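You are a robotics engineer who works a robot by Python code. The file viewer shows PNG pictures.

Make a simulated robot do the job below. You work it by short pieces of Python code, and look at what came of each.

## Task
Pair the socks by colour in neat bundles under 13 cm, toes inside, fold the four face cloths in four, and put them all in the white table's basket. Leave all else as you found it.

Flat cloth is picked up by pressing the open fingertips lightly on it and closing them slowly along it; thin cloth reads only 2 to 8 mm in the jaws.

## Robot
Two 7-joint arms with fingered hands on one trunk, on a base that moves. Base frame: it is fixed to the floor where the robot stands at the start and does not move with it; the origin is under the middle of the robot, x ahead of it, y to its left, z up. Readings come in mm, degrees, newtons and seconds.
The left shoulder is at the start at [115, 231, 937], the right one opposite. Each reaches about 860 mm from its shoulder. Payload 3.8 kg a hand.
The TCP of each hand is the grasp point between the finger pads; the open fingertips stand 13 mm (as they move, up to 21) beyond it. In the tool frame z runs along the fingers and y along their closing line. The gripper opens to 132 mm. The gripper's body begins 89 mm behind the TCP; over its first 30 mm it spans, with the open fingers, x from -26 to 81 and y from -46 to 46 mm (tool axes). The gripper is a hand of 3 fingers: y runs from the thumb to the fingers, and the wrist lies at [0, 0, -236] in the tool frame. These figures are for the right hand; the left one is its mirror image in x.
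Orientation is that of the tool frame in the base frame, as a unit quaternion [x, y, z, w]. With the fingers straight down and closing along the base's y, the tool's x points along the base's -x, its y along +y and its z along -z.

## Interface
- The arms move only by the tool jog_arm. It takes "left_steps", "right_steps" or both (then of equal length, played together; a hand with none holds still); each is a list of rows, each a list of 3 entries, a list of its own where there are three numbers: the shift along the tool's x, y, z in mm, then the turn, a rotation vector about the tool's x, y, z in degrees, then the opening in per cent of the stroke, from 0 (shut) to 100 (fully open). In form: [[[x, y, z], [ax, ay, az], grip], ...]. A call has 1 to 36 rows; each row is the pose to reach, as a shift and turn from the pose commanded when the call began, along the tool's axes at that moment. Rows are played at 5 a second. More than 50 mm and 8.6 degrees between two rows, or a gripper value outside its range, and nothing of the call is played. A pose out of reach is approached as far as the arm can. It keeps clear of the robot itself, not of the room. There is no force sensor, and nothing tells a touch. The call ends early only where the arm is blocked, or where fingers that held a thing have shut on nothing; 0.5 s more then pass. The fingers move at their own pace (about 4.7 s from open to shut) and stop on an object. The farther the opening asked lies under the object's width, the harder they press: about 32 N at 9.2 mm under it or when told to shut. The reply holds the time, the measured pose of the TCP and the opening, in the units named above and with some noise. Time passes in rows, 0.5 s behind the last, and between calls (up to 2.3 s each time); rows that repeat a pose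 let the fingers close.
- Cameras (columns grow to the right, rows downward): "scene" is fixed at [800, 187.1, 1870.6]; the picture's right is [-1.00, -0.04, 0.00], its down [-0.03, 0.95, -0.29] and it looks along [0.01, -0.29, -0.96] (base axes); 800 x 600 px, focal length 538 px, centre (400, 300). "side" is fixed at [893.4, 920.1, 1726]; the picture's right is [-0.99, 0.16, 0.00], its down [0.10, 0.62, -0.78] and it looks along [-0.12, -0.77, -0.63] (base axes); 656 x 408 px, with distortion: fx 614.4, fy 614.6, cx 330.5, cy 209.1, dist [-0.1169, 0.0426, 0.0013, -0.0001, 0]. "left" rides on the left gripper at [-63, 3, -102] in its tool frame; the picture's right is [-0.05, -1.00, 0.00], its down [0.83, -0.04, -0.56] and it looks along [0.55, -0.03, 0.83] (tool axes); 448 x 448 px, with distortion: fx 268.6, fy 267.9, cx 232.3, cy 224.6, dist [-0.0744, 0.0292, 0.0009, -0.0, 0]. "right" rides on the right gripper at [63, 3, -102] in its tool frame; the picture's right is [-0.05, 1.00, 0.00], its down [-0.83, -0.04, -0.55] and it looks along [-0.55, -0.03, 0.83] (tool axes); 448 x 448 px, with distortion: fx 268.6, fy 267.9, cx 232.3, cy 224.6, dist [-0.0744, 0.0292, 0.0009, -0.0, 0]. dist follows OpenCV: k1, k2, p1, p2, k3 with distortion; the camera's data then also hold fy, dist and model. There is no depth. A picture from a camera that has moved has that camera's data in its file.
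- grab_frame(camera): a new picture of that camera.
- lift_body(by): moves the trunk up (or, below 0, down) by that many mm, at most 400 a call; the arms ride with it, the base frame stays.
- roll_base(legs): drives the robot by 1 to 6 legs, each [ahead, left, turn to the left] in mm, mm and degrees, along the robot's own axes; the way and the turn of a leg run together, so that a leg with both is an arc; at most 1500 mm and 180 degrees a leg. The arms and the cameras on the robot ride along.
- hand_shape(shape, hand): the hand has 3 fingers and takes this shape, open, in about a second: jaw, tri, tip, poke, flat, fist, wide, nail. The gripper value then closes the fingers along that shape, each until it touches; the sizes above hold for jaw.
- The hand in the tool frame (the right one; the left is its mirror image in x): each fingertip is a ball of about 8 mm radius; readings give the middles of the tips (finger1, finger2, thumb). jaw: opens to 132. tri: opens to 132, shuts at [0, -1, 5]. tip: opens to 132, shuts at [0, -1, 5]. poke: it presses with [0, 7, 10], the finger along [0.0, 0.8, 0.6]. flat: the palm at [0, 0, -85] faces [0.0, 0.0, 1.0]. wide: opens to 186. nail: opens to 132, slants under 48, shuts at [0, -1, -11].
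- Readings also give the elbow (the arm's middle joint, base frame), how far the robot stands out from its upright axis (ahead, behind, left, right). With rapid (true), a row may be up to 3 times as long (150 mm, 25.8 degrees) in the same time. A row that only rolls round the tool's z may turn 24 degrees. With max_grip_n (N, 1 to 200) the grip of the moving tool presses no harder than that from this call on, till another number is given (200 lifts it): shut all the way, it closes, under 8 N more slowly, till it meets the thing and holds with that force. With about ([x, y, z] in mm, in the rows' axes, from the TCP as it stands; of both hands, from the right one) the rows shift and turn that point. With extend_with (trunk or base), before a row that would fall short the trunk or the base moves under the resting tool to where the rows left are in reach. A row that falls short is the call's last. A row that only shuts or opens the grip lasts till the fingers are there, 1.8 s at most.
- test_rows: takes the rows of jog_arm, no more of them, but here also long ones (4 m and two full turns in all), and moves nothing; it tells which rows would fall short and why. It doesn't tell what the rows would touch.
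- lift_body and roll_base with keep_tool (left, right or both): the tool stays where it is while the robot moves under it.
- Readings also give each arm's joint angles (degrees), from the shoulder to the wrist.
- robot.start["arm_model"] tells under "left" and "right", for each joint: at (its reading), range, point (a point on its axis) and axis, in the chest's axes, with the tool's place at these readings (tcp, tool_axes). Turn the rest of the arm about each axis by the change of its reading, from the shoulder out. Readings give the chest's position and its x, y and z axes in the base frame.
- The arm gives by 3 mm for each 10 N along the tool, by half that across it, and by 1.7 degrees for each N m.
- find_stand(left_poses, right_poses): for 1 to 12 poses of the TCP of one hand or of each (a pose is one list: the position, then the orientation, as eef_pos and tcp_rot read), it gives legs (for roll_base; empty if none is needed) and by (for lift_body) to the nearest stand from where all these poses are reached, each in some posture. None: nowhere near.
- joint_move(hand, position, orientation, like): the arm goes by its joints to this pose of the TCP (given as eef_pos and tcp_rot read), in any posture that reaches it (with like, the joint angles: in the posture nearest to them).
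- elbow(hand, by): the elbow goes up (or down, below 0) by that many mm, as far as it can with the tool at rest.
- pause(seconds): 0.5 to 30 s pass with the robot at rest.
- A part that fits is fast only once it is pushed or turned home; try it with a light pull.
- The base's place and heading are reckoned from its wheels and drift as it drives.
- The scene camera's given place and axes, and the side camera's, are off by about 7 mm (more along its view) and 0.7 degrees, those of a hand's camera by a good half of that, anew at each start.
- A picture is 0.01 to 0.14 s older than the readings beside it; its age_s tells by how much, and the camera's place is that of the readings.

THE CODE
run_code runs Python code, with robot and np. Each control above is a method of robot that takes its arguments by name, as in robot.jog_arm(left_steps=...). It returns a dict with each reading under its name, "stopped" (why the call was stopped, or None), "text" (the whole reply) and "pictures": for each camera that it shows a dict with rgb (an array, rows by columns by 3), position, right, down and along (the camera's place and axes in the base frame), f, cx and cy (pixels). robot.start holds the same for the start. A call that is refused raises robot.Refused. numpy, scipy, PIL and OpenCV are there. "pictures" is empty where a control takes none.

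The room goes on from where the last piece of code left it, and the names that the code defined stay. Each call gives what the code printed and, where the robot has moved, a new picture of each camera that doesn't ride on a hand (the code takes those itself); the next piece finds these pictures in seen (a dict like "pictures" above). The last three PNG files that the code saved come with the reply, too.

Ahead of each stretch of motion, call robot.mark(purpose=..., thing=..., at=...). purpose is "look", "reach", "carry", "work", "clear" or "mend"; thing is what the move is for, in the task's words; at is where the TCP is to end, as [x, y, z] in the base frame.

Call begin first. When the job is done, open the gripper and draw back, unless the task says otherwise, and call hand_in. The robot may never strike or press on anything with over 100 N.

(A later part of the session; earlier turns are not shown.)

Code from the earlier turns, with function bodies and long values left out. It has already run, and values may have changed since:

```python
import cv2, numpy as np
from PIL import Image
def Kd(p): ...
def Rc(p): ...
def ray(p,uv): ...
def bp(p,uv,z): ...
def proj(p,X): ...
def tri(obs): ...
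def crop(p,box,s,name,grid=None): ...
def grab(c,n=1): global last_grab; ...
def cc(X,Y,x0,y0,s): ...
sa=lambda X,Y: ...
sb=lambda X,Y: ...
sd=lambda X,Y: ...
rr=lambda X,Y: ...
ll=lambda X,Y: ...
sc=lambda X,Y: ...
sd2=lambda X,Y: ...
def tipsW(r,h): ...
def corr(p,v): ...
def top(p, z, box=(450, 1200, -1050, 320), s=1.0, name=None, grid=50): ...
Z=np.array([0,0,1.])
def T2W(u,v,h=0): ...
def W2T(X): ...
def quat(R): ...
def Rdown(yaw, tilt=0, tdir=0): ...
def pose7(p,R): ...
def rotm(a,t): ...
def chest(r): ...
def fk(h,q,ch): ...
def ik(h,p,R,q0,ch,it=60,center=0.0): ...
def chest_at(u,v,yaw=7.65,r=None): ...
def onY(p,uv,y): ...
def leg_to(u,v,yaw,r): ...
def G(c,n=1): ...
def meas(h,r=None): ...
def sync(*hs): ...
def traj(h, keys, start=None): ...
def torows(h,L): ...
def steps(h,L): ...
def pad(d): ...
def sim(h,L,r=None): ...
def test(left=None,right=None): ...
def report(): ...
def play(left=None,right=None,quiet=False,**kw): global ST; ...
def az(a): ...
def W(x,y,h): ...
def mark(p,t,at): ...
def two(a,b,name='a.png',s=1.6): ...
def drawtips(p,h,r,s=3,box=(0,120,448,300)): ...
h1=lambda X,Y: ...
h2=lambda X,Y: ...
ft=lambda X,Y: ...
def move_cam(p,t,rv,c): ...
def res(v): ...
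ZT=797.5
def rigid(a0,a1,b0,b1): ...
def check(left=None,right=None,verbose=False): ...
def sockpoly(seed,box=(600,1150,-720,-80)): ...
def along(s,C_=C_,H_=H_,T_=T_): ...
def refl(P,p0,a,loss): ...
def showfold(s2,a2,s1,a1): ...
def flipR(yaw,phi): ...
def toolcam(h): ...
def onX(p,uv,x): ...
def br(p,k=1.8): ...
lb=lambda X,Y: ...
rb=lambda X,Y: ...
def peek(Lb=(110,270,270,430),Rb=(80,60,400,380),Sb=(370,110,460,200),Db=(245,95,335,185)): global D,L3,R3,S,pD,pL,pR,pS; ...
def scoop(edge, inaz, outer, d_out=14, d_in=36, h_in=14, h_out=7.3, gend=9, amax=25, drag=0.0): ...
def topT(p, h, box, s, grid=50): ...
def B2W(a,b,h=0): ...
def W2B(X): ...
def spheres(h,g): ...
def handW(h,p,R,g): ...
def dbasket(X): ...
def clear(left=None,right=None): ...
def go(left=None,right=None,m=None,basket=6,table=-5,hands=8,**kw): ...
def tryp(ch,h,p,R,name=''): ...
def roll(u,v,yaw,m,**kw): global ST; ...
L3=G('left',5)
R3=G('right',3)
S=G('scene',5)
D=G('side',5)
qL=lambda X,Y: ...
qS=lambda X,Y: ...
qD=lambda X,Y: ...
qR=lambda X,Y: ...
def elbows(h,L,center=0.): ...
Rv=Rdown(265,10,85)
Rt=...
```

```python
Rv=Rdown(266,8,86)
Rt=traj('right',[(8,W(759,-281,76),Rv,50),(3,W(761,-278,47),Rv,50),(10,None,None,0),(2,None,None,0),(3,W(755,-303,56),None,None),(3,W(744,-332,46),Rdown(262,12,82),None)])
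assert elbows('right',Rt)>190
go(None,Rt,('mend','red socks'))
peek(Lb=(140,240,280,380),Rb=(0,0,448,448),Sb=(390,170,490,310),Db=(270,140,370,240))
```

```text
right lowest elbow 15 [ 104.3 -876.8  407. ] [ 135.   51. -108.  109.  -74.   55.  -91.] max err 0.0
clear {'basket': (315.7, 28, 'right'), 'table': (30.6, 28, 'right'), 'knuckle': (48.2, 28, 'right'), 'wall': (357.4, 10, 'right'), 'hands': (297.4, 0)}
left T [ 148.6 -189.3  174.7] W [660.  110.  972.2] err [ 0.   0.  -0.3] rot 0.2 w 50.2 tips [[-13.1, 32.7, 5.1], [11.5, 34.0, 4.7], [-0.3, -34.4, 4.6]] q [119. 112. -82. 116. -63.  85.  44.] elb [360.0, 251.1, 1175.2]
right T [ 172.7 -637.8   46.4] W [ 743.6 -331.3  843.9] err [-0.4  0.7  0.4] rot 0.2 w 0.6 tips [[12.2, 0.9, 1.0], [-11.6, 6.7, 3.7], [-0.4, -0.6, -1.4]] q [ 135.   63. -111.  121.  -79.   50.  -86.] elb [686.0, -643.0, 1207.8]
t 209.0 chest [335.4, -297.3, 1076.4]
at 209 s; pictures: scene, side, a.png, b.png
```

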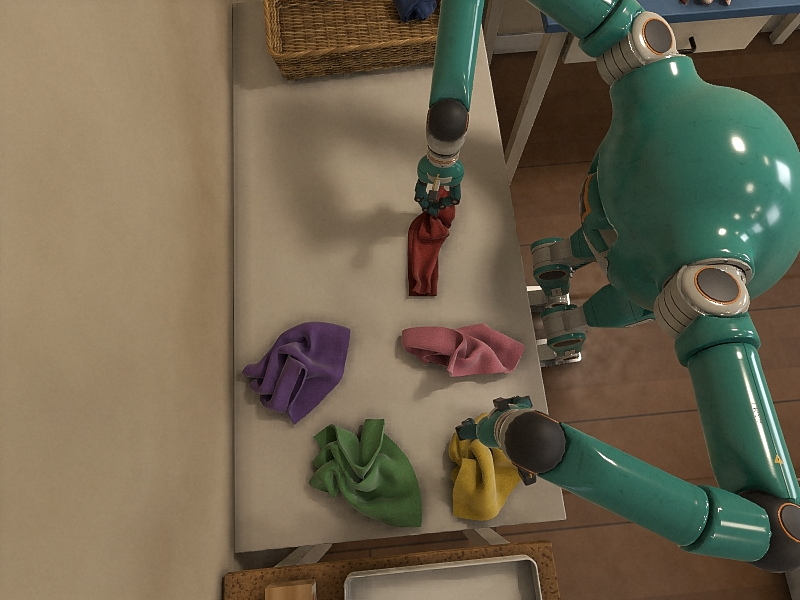

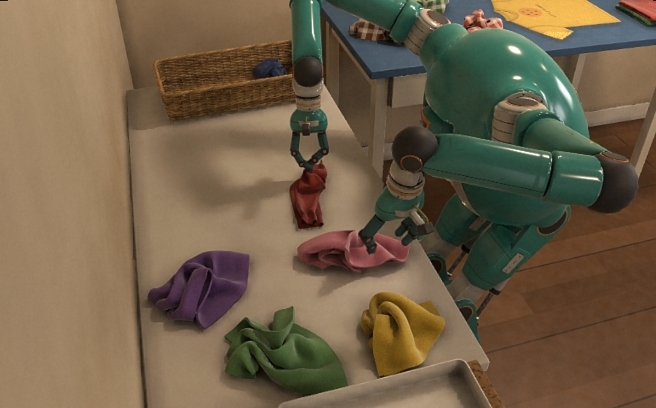

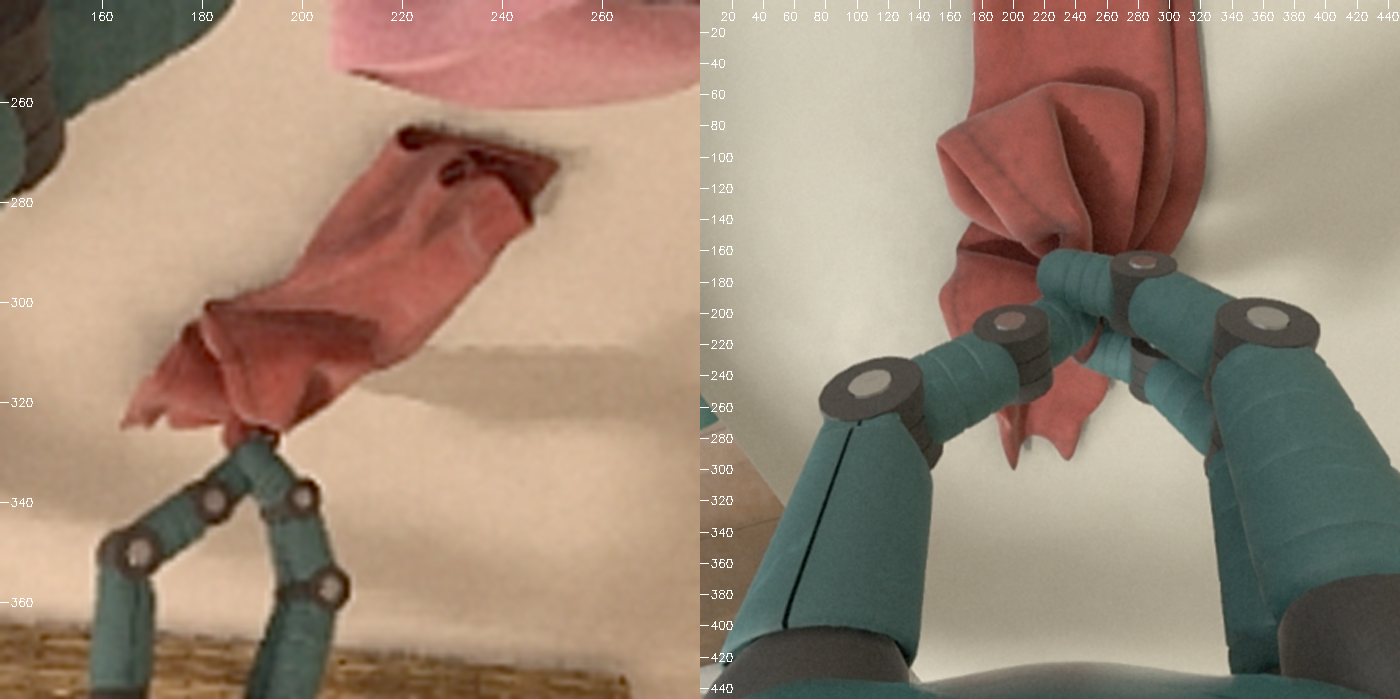

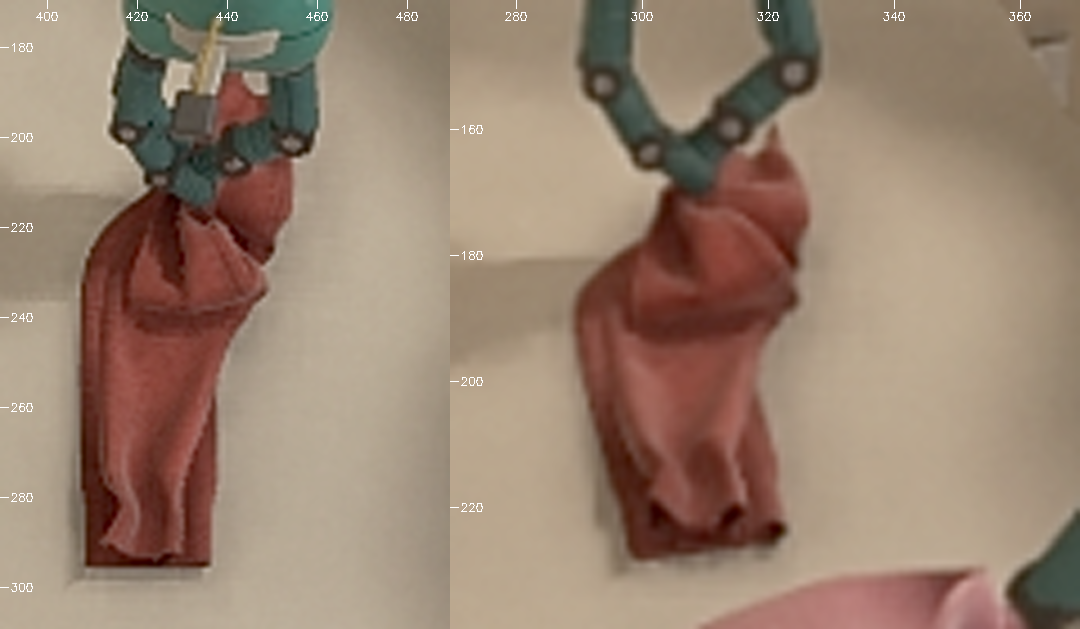

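```python
pin=W(766,-212,0)
Lt=traj('left',[(9,pin+np.array([0,10,75]),Rdown(95,14,-90),12),(4,pin+19.5*Z,Rdown(92,0,-90),12),(9,None,None,None)])
Rt=traj('right',[(12,None,None,None),(4,W(705,-358,50),Rdown(245,18,65),None),(6,W(645,-391,26),Rdown(220,14,40),None)])
assert elbows('right',Rt)>190; elbows('left',Lt)
go(Lt,Rt,('mend','red socks'))
peek(Lb=(0,0,448,448),Rb=(0,0,448,448),Sb=(390,170,510,310),Db=(270,140,370,240))
```

```text
right lowest elbow 0 [  73.9 -939.4  410.7] [ 135.   63. -111.  121.  -79.   50.  -86.] max err 94.8
left lowest elbow 11 [ 130.4 -229.   332.7] [119.  48. -90. 102. -82.  72.  74.] max err 0.0
clear {'basket': (290.1, 21, 'right'), 'table': (6.5, 12, 'left'), 'knuckle': (24.5, 12, 'left'), 'wall': (349.4, 8, 'left'), 'hands': (12.7, 12)}
left 22 rows, max step 50.7 mm 3.6 deg
left sim err 0.0@2 qmin [114.  45. -89. 101. -86.  72.  47.] qmax [118. 109. -75. 120. -63.  84.  75.] elbow zmin 1114
right 22 rows, max step 15.5 mm 4.5 deg
right sim err 23.3@21 qmin [  61.   44. -104.  121. -114.   55.  -85.] qmax [129.  75. -24. 144. -82. 115. -35.] elbow zmin 884
right hand would fall short: row 19, 20, 21, 22 (row 19: joint 4 at its end (1 is at the shoulder); short by 5.0 mm and 1.0 degrees; another posture of the arm reaches the last pose; with extend_with the robot looks for a place from which the rows are in reach)
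left fingertips at the last pose, as now bent (base frame): [[733.0, -201.0, 812.0], [733.0, -225.0, 812.0], [800.0, -211.0, 813.0]]
right fingertips at the last pose, as now bent (base frame): [[654.0, -383.0, 825.0], [641.0, -403.0, 817.0], [645.0, -391.0, 824.0]]
Traceback (most recent call last):
  File "code76", line 5, in <module>
    go(Lt,Rt,('mend','red socks'))
    ~~^^^^^^^^^^^^^^^^^^^^^^^^^^^^
  File "code44", line 42, in go
    assert check(left,right),'not in reach'
           ~~~~~^^^^^^^^^^^^
AssertionError: not in reach
at 209 s; pictures: scene, side
```

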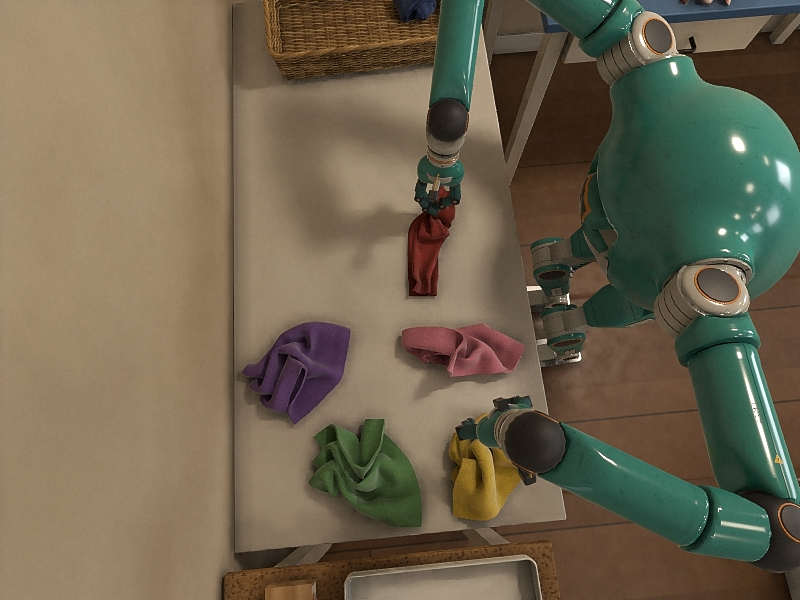

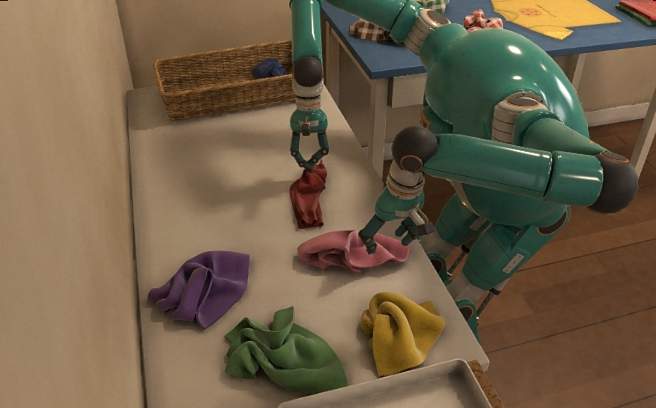

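```python
pin=W(766,-208,0)
Lt=traj('left',[(10,pin+np.array([0,16,75]),Rdown(95,14,-90),12),(4,pin+21*Z,Rdown(92,8,-90),12),(9,None,None,None)])
Rt=traj('right',[(13,None,None,None),(4,W(706,-357,50),Rdown(245,6,65),None),(6,W(648,-388,26),Rdown(220),None)])
assert elbows('right',Rt)>190; elbows('left',Lt)
go(Lt,Rt,('mend','red socks'))
peek(Lb=(0,0,448,448),Rb=(0,0,448,448),Sb=(390,170,510,310),Db=(270,140,370,240))
```

```text
right lowest elbow 0 [  73.9 -939.4  410.7] [ 135.   63. -111.  121.  -79.   50.  -86.] max err 0.0
left lowest elbow 21 [ 125.3 -209.5  324.6] [117.  51. -89. 104. -82.  68.  71.] max err 0.0
clear {'basket': (301.8, 22, 'right'), 'table': (6.4, 13, 'left'), 'knuckle': (24.3, 13, 'left'), 'wall': (348.0, 9, 'left'), 'hands': (28.6, 13)}
left T [ 211.9 -518.4   20.9] W [ 766.5 -207.8  818.4] err [ 0.5  0.2 -0.1] rot 0.1 w 12.8 tips [[-11.7, 14.4, 5.1], [12.2, 13.4, 5.2], [0.2, -15.3, 4.0]] q [119.  51. -92. 104. -81.  66.  71.] elb [639.8, 84.2, 1132.0]
right T [  69.7 -681.7   26.1] W [ 647.3 -388.6  823.6] err [-0.7 -0.6  0.1] rot 0.1 w 0.0 tips [[12.2, 0.9, 1.0], [-12.0, 5.8, 5.3], [0.3, 1.9, -0.8]] q [ 142.   61. -119.  138.  -87.   54.  -25.] elb [680.0, -630.1, 1233.1]
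t 214.1 chest [335.6, -297.5, 1076.3]
at 214 s; pictures: scene, side, a.png, b.png
```

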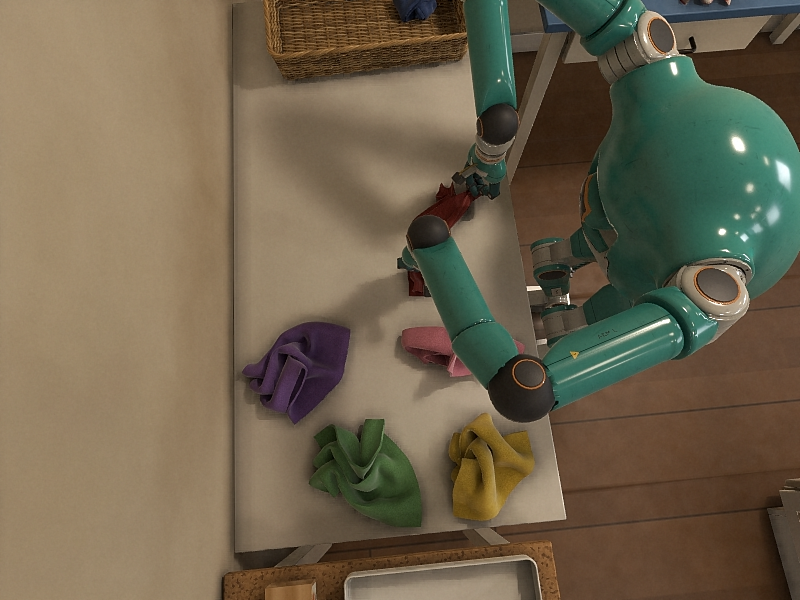

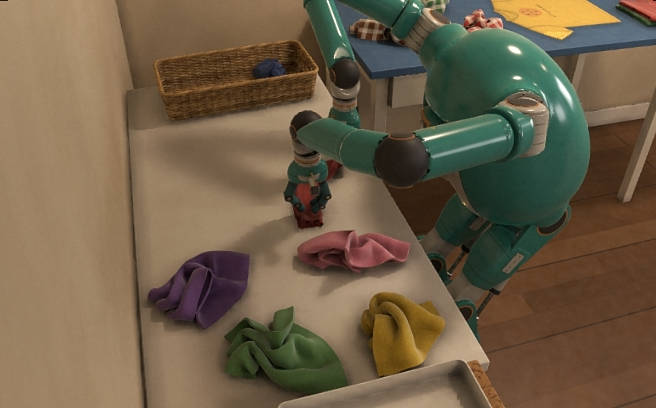

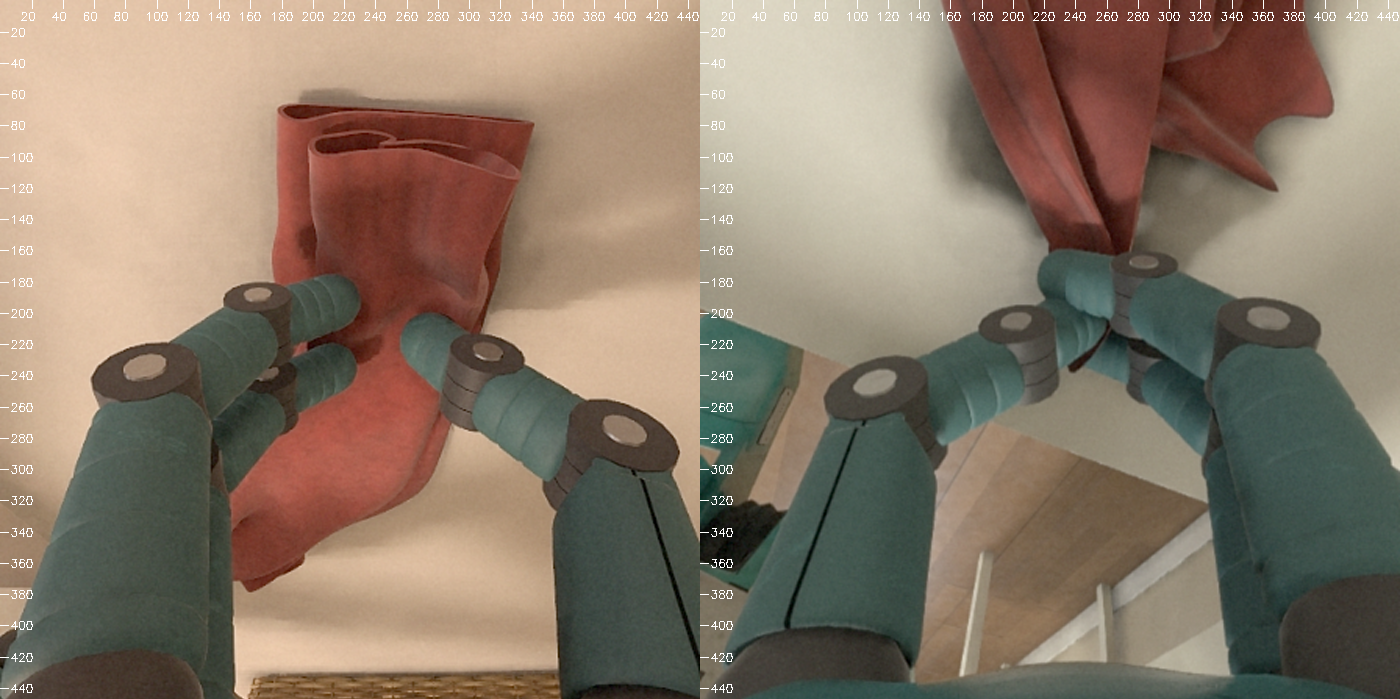

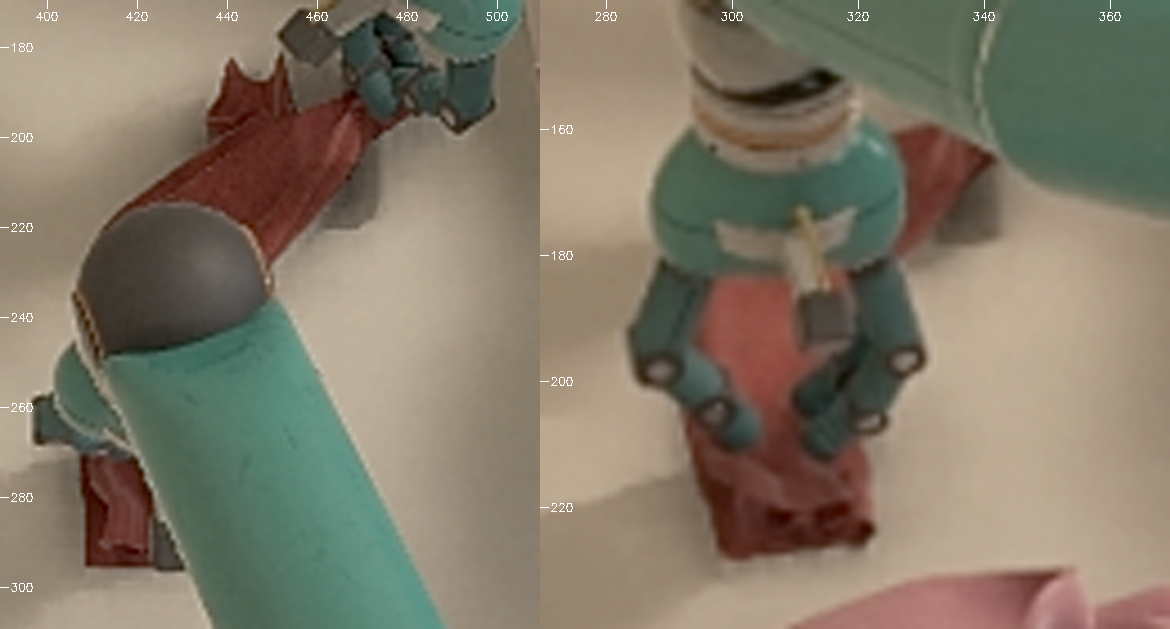

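```python
H_=[]
for n_,o in {'L horn near':[(R3,pR(1277,190)),(S,pS(281,55))],'L horn far':[(R3,pR(1332,110)),(S,pS(232,58))],'L far shoulder':[(R3,pR(1303,25)),(S,pS(208,105))]}.items():
    X,e=tri(o); print(n_,X[:2],round(X[2]-ZT),e); H_.append(X)
Image.fromarray(np.hstack([top(R3,ZT+8,(620,820,-440,-260),3.5,grid=20)[0],top(S,ZT+8,(620,820,-440,-260),3.5,grid=20)[0]])).save('a.png')
```

```text
L horn near [ 707.1 -412.5] 15 [0.5, 0.5]
L horn far [ 730.5 -413.2] 7 [0.8, 0.8]
L far shoulder [ 741.4 -395.5] -7 [0.2, 0.2]
at 214 s; pictures: a.png
```

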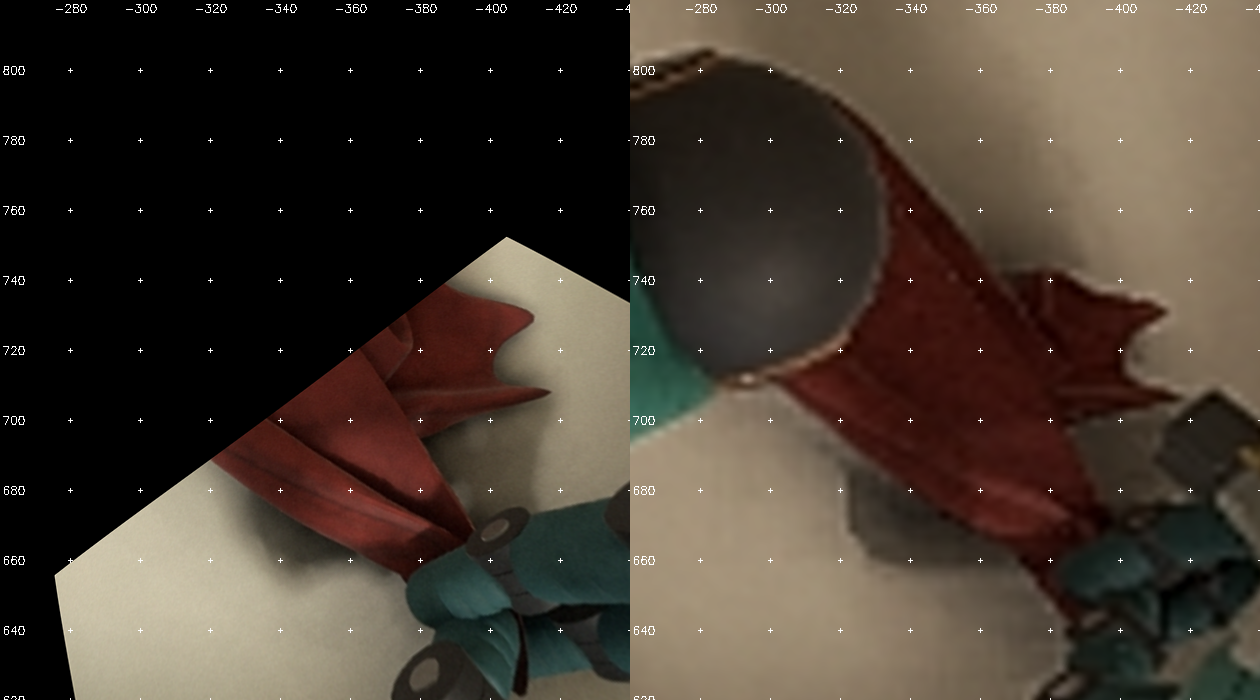

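```python
tt=W(718,-391,0)
Rt=traj('right',[(3,W(680,-398,38),Rdown(240),None),(4,tt+25*Z,Rdown(268),None),(11,None,None,58)])
assert elbows('right',Rt)>190
go(None,Rt,('mend','red socks'))
peek(Lb=(0,0,448,448),Rb=(0,0,448,448),Sb=(390,170,510,310),Db=(270,140,370,240))
```

```text
right lowest elbow 10 [  70.9 -938.9  418.1] [ 138.   63. -117.  126.  -81.   57.  -89.] max err 0.0
clear {'basket': (283.5, 6, 'right'), 'table': (6.4, 0, 'left'), 'knuckle': (24.3, 0, 'left'), 'wall': (350.9, 0, 'left'), 'hands': (70.4, 6)}
left T [ 211.9 -518.5   21. ] W [ 766.5 -207.9  818.5] err [0.5 0.1 0. ] rot 0.1 w 12.0 tips [[-11.7, 14.4, 5.1], [12.2, 13.4, 5.2], [0.2, -15.3, 4.0]] q [119.  51. -92. 104. -81.  66.  71.] elb [639.8, 84.2, 1132.0]
right T [ 139.  -693.4   24.8] W [ 717.6 -390.9  822.3] err [-0.4  0.1 -0.2] rot 0.3 w 56.8 tips [[12.1, 36.1, 4.2], [-12.6, 37.1, 6.0], [0.8, -37.8, 3.6]] q [ 137.   63. -117.  125.  -81.   57.  -89.] elb [683.0, -643.0, 1215.8]
t 220.3 chest [335.4, -297.5, 1077.1]
at 221 s; pictures: scene, side, a.png, b.png
```

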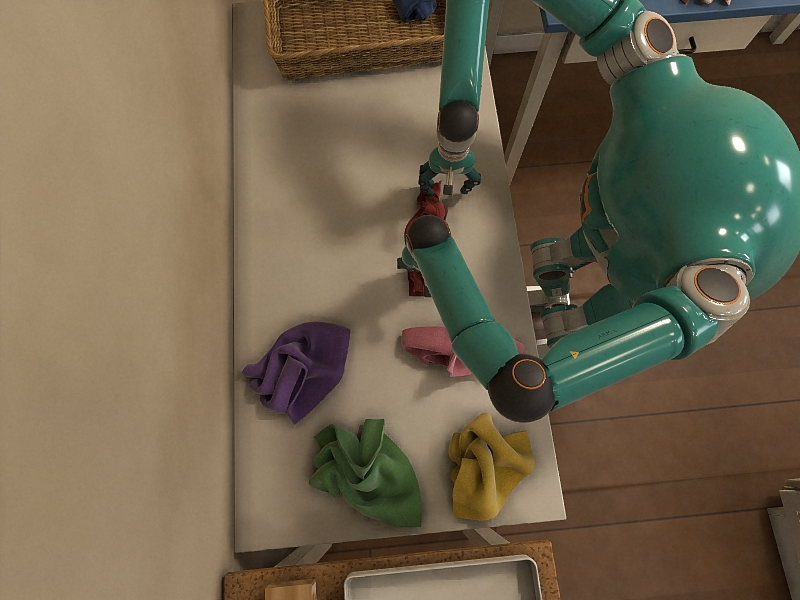

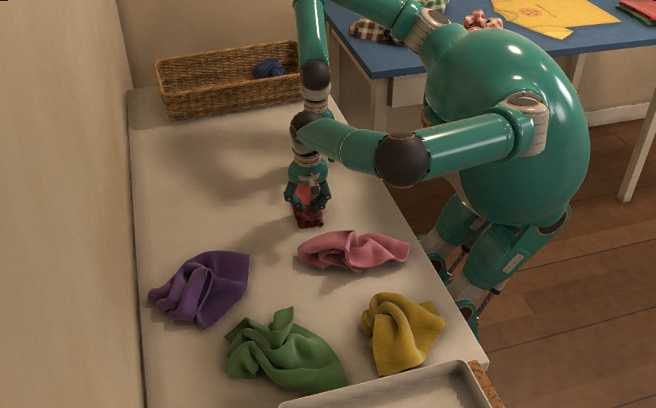

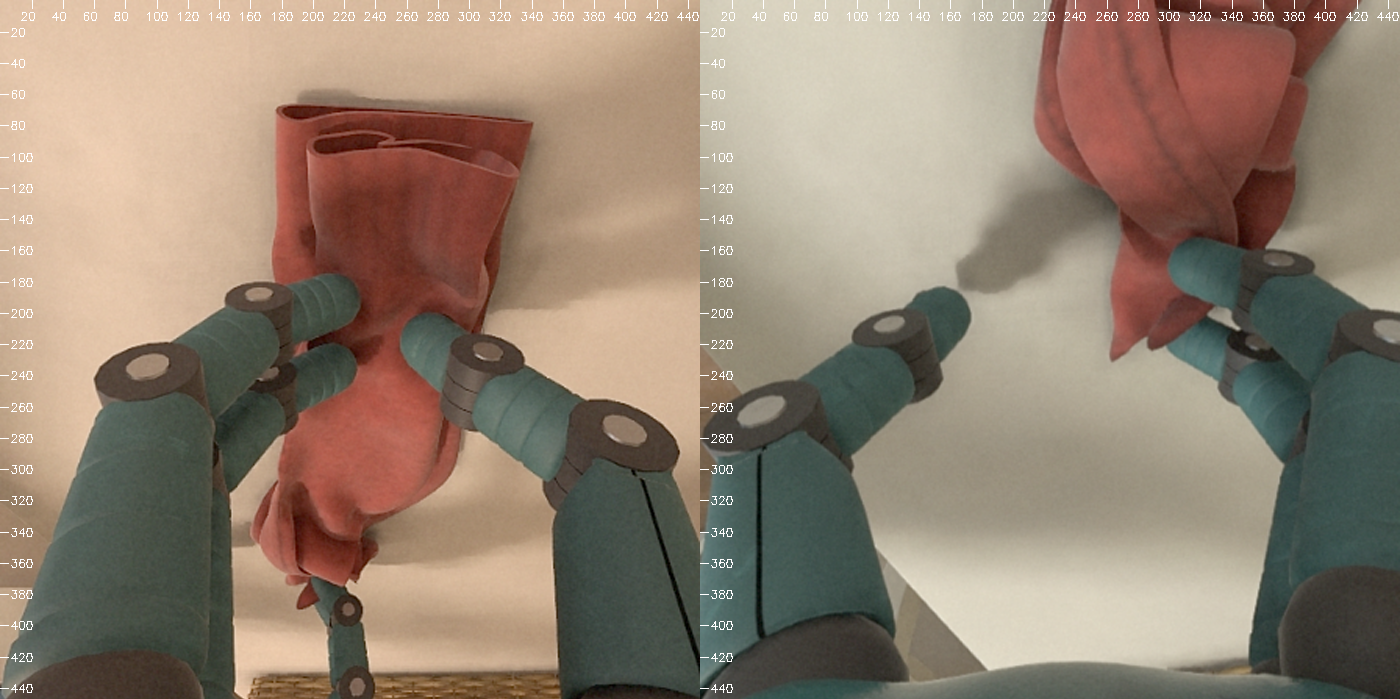

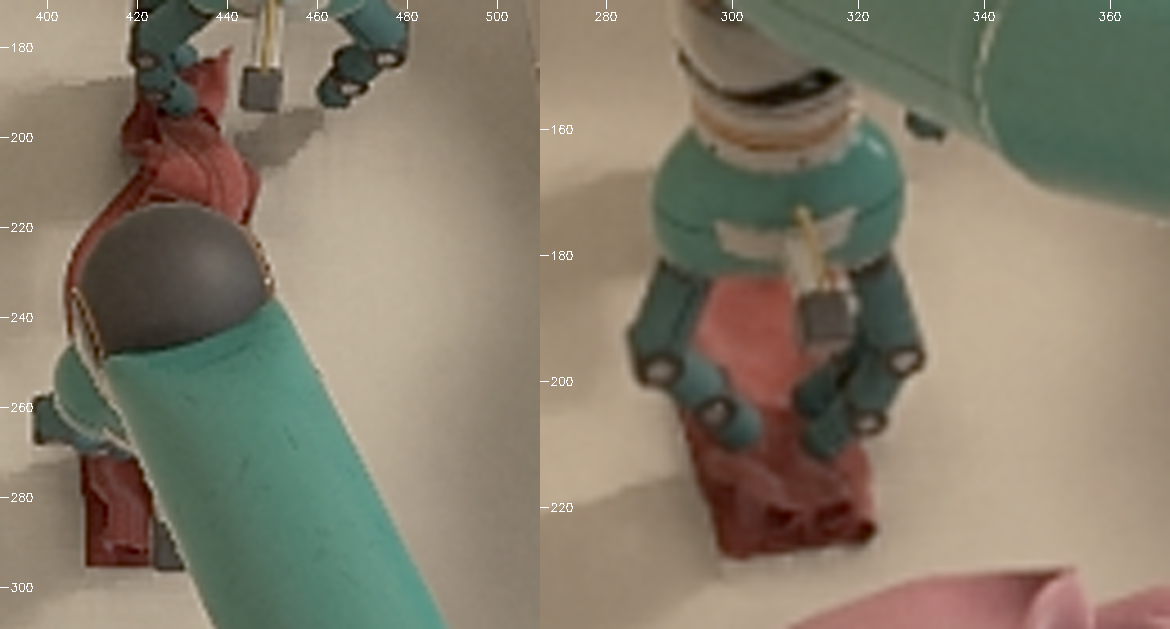

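```python
for n_,o in {'L horn near':[(R3,pR(1113,360)),(S,pS(231,49))],'U horn':[(R3,pR(1150,346)),(S,pS(195,62))],'L far shoulder':[(R3,pR(1296,172)),(S,pS(121,135))]}.items():
    X,e=tri(o); print(n_,X[:2],round(X[2]-ZT),e)
tt=W(748,-391,0)
Rt=traj('right',[(4,tt+24*Z,Rdown(264),66),(2,tt+12.5*Z,None,66)])
go(None,Rt,('mend','red socks'))
peek(Lb=(0,0,448,448),Rb=(0,0,448,448),Sb=(390,170,510,310),Db=(270,140,370,240))
```

```text
L horn near [ 730.9 -418.8] 8 [0.6, 0.6]
U horn [ 747.1 -422.2] -7 [2.8, 2.8]
L far shoulder [ 783.  -362.7] 13 [3.7, 3.7]
clear {'basket': (277.0, 5, 'right'), 'table': (-0.5, 5, 'right'), 'knuckle': (17.5, 5, 'right'), 'wall': (350.9, 0, 'left'), 'hands': (61.8, 3)}
left T [ 211.5 -518.3   21.1] W [ 766.1 -207.7  818.6] err [0.1 0.3 0.1] rot 0.1 w 12.6 tips [[-11.7, 14.4, 5.1], [12.2, 13.4, 5.2], [0.2, -15.3, 4.0]] q [119.  51. -92. 104. -81.  66.  71.] elb [639.8, 84.2, 1132.0]
right T [ 169.7 -697.3   16.8] W [ 748.5 -390.7  814.3] err [0.5 0.3 4.3] rot 0.8 w 65.2 tips [[11.2, 40.1, 4.1], [-12.0, 41.2, 6.6], [-0.4, -42.3, 4.5]] q [ 135.   62. -116.  120.  -81.   57.  -90.] elb [688.0, -639.9, 1206.0]
t 222.2 chest [334.4, -297.7, 1077.3]
at 222 s; pictures: scene, side, a.png, b.png
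```

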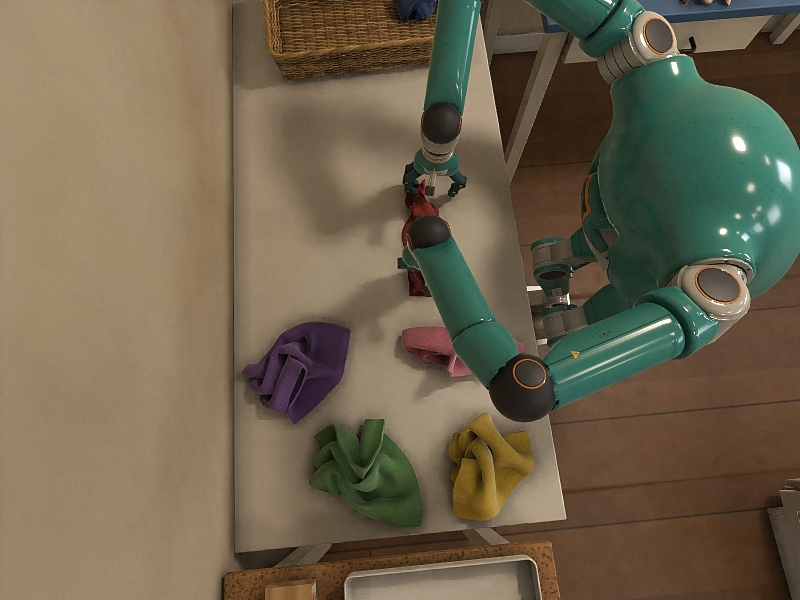

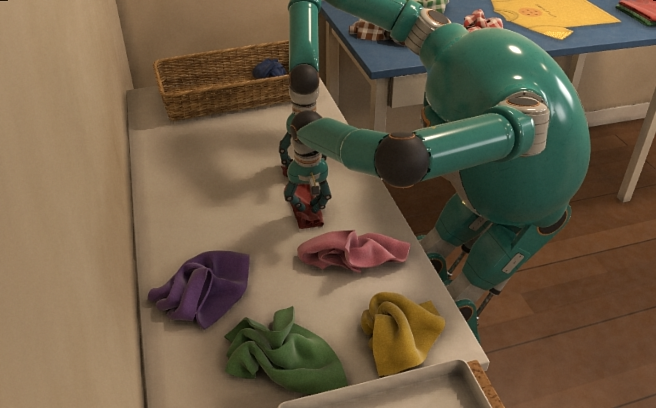

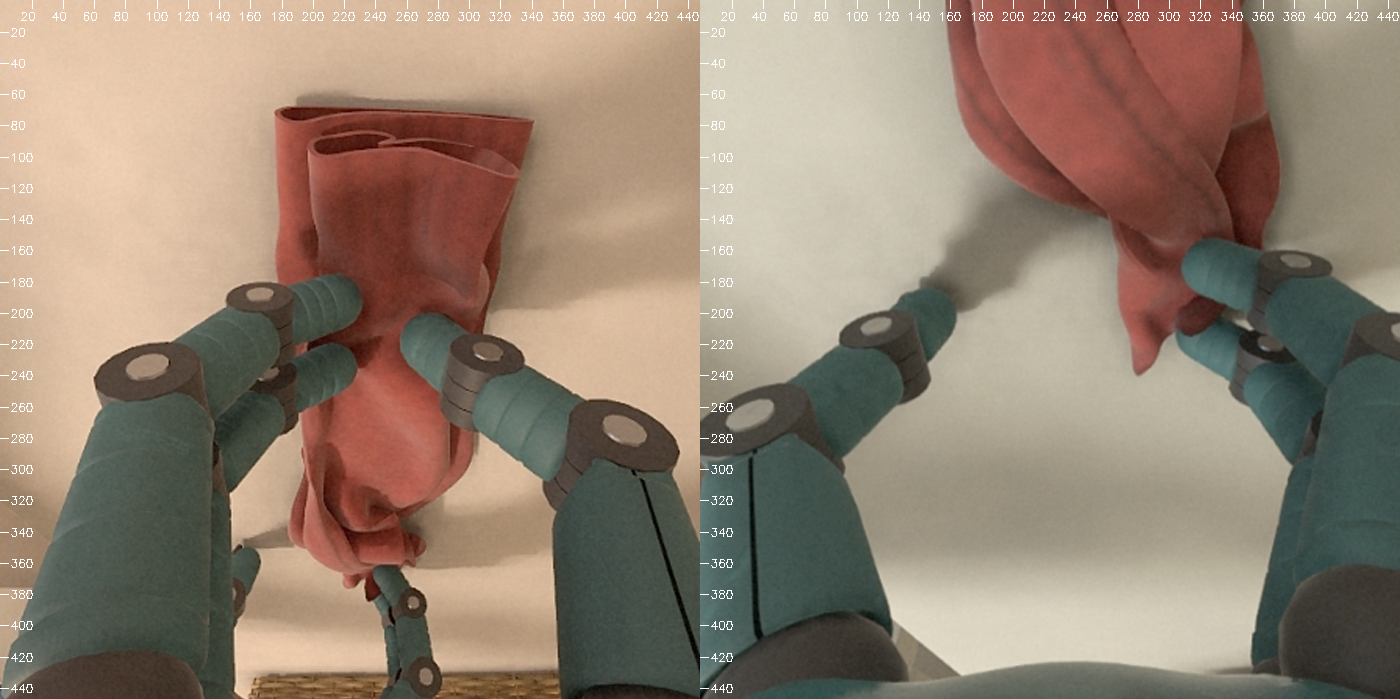

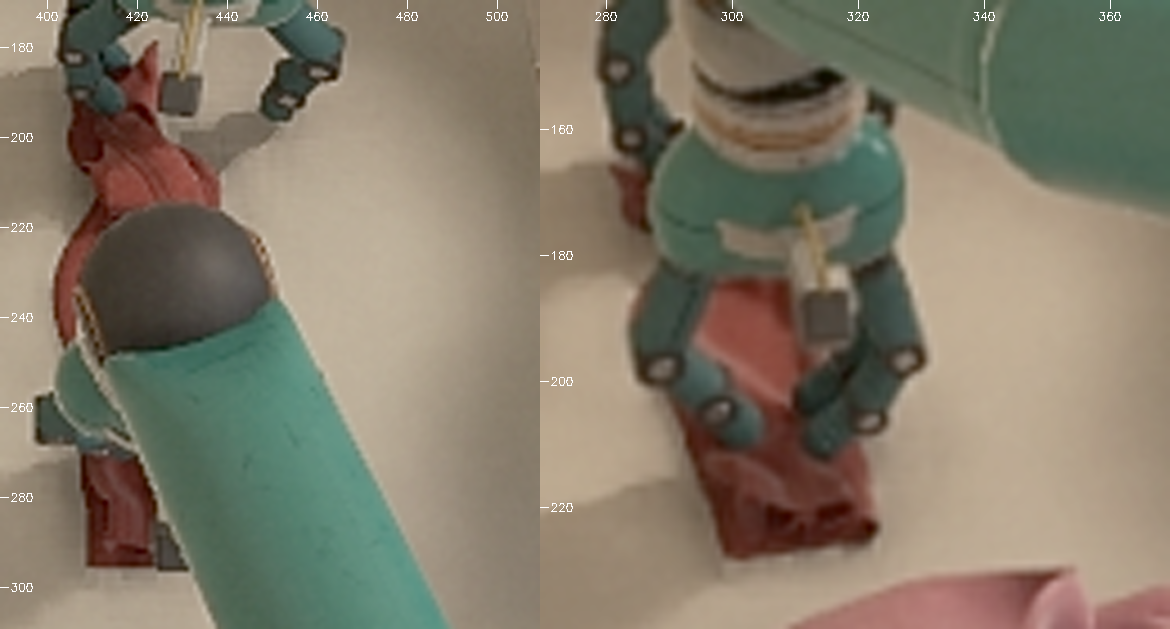

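```python
Rt=traj('right',[(3,W(748,-391,48),None,70)])
go(None,Rt,('mend','red socks'))
peek(Lb=(0,0,448,448),Rb=(0,0,448,448),Sb=(390,170,510,310),Db=(270,140,370,240))
Image.fromarray(np.hstack([top(R3,ZT+8,(680,860,-440,-260),3.5,grid=20)[0],top(S,ZT+8,(680,860,-440,-260),3.5,grid=20)[0]])).save('c.png')
```

```text
clear {'basket': (278.8, 0, 'right'), 'table': (6.4, 0, 'left'), 'knuckle': (24.3, 0, 'left'), 'wall': (350.9, 0, 'left'), 'hands': (60.1, 1)}
left T [ 211.8 -518.4   21.1] W [ 766.4 -207.8  818.6] err [0.4 0.2 0.1] rot 0.1 w 12.0 tips [[-11.7, 14.4, 5.1], [12.2, 13.4, 5.2], [0.2, -15.3, 4.0]] q [119.  51. -92. 103. -81.  66.  71.] elb [639.9, 84.0, 1133.0]
right T [ 168.6 -697.2   47.9] W [ 747.4 -390.8  845.4] err [-0.6  0.2 -0.1] rot 0.2 w 70.0 tips [[12.2, 43.4, 5.3], [-11.9, 42.3, 6.0], [0.8, -44.4, 3.3]] q [ 138.   64. -115.  120.  -76.   60.  -93.] elb [679.0, -646.1, 1221.9]
t 223.2 chest [335.2, -297.3, 1078.0]
at 224 s; pictures: scene, side, a.png, b.png, c.png
```

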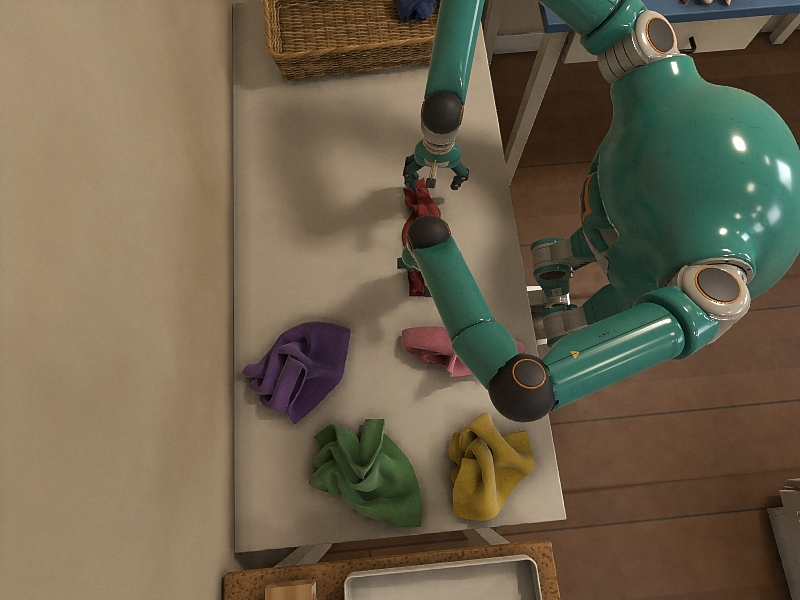

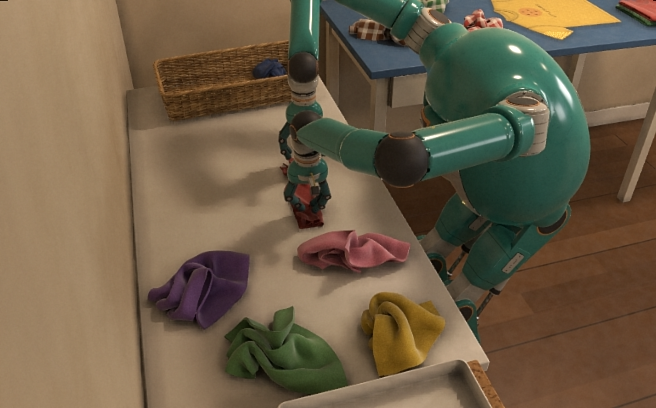

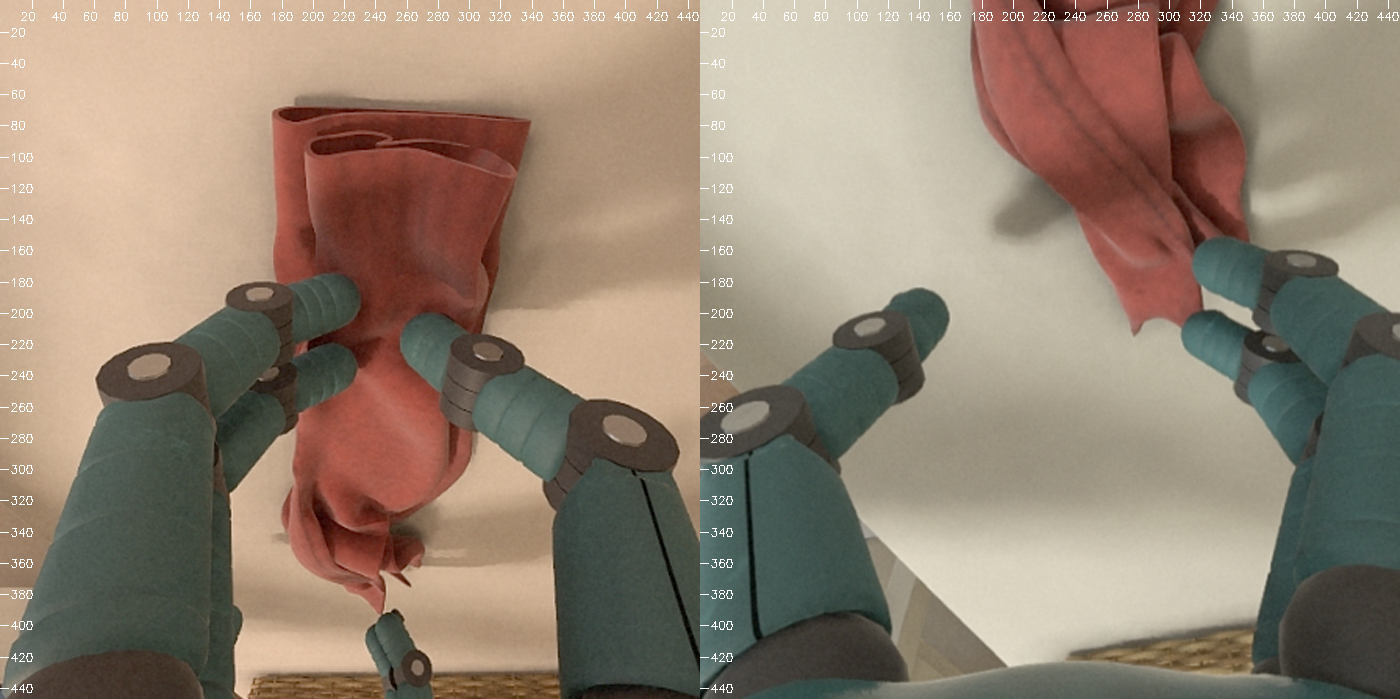

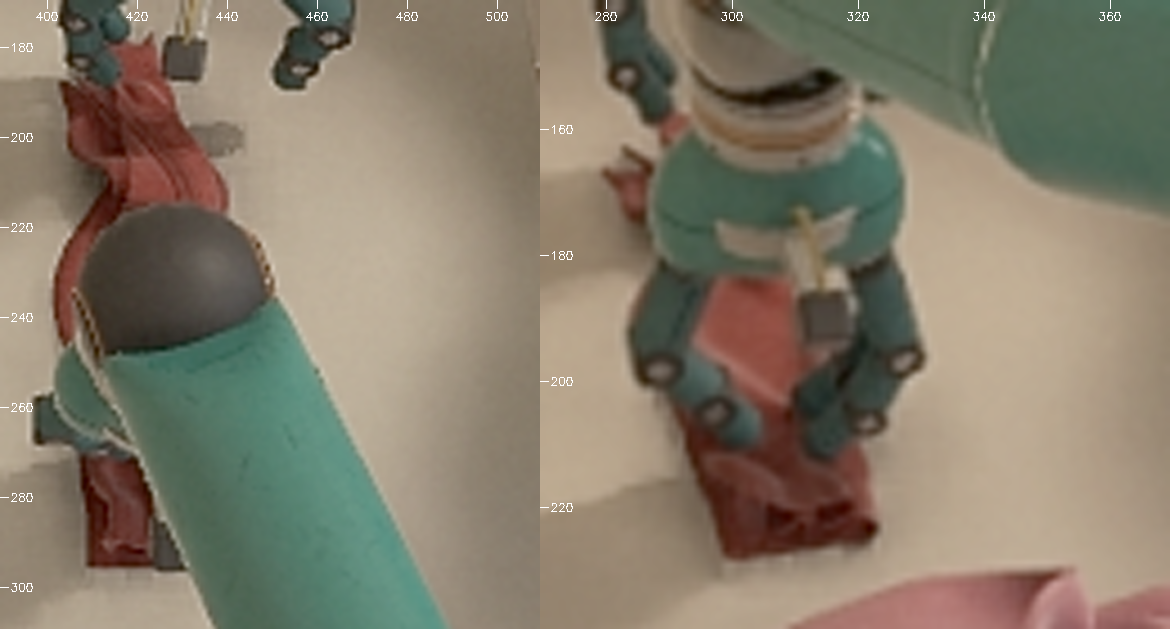

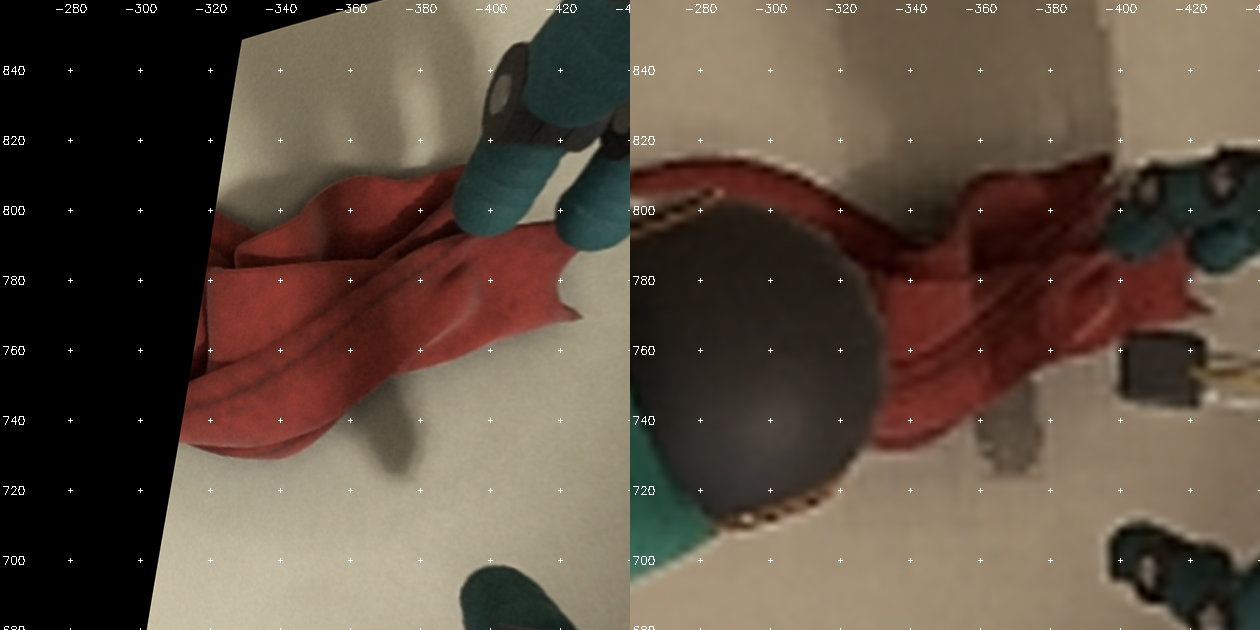

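```python
tt=W(787,-388,0)
Rt=traj('right',[(2,W(752,-391,66),Rdown(270),76),(4,tt+58*Z,Rdown(298),80),(4,tt+12.5*Z,None,80)])
assert elbows('right',Rt)>190
go(None,Rt,('mend','red socks'))
peek(Lb=(0,0,448,448),Rb=(0,0,448,448),Sb=(370,150,510,310),Db=(260,130,370,240))
```

```text
right lowest elbow 9 [  86.1 -932.5  391.8] [ 131.   61. -113.  110.  -78.   60. -132.] max err 0.0
clear {'basket': (273.6, 9, 'right'), 'table': (-0.5, 9, 'right'), 'knuckle': (17.5, 9, 'right'), 'wall': (337.0, 9, 'right'), 'hands': (61.1, 0)}
left T [ 211.5 -518.3   21.5] W [ 766.1 -207.7  819. ] err [0.1 0.3 0.5] rot 0.1 w 12.0 tips [[-11.7, 14.4, 5.1], [12.2, 13.4, 5.2], [0.2, -15.3, 4.0]] q [119.  51. -92. 104. -81.  66.  71.] elb [640.1, 83.9, 1131.9]
right T [ 208.4 -699.5   14. ] W [ 787.2 -387.7  811.5] err [0.2 0.3 1.5] rot 0.4 w 79.4 tips [[12.3, 47.2, 5.2], [-12.2, 47.7, 4.6], [0.3, -48.7, 3.5]] q [ 132.   61. -113.  111.  -78.   60. -131.] elb [696.1, -634.9, 1190.9]
t 225.9 chest [335.1, -297.4, 1076.7]
at 226 s; pictures: scene, side, a.png, b.png
```

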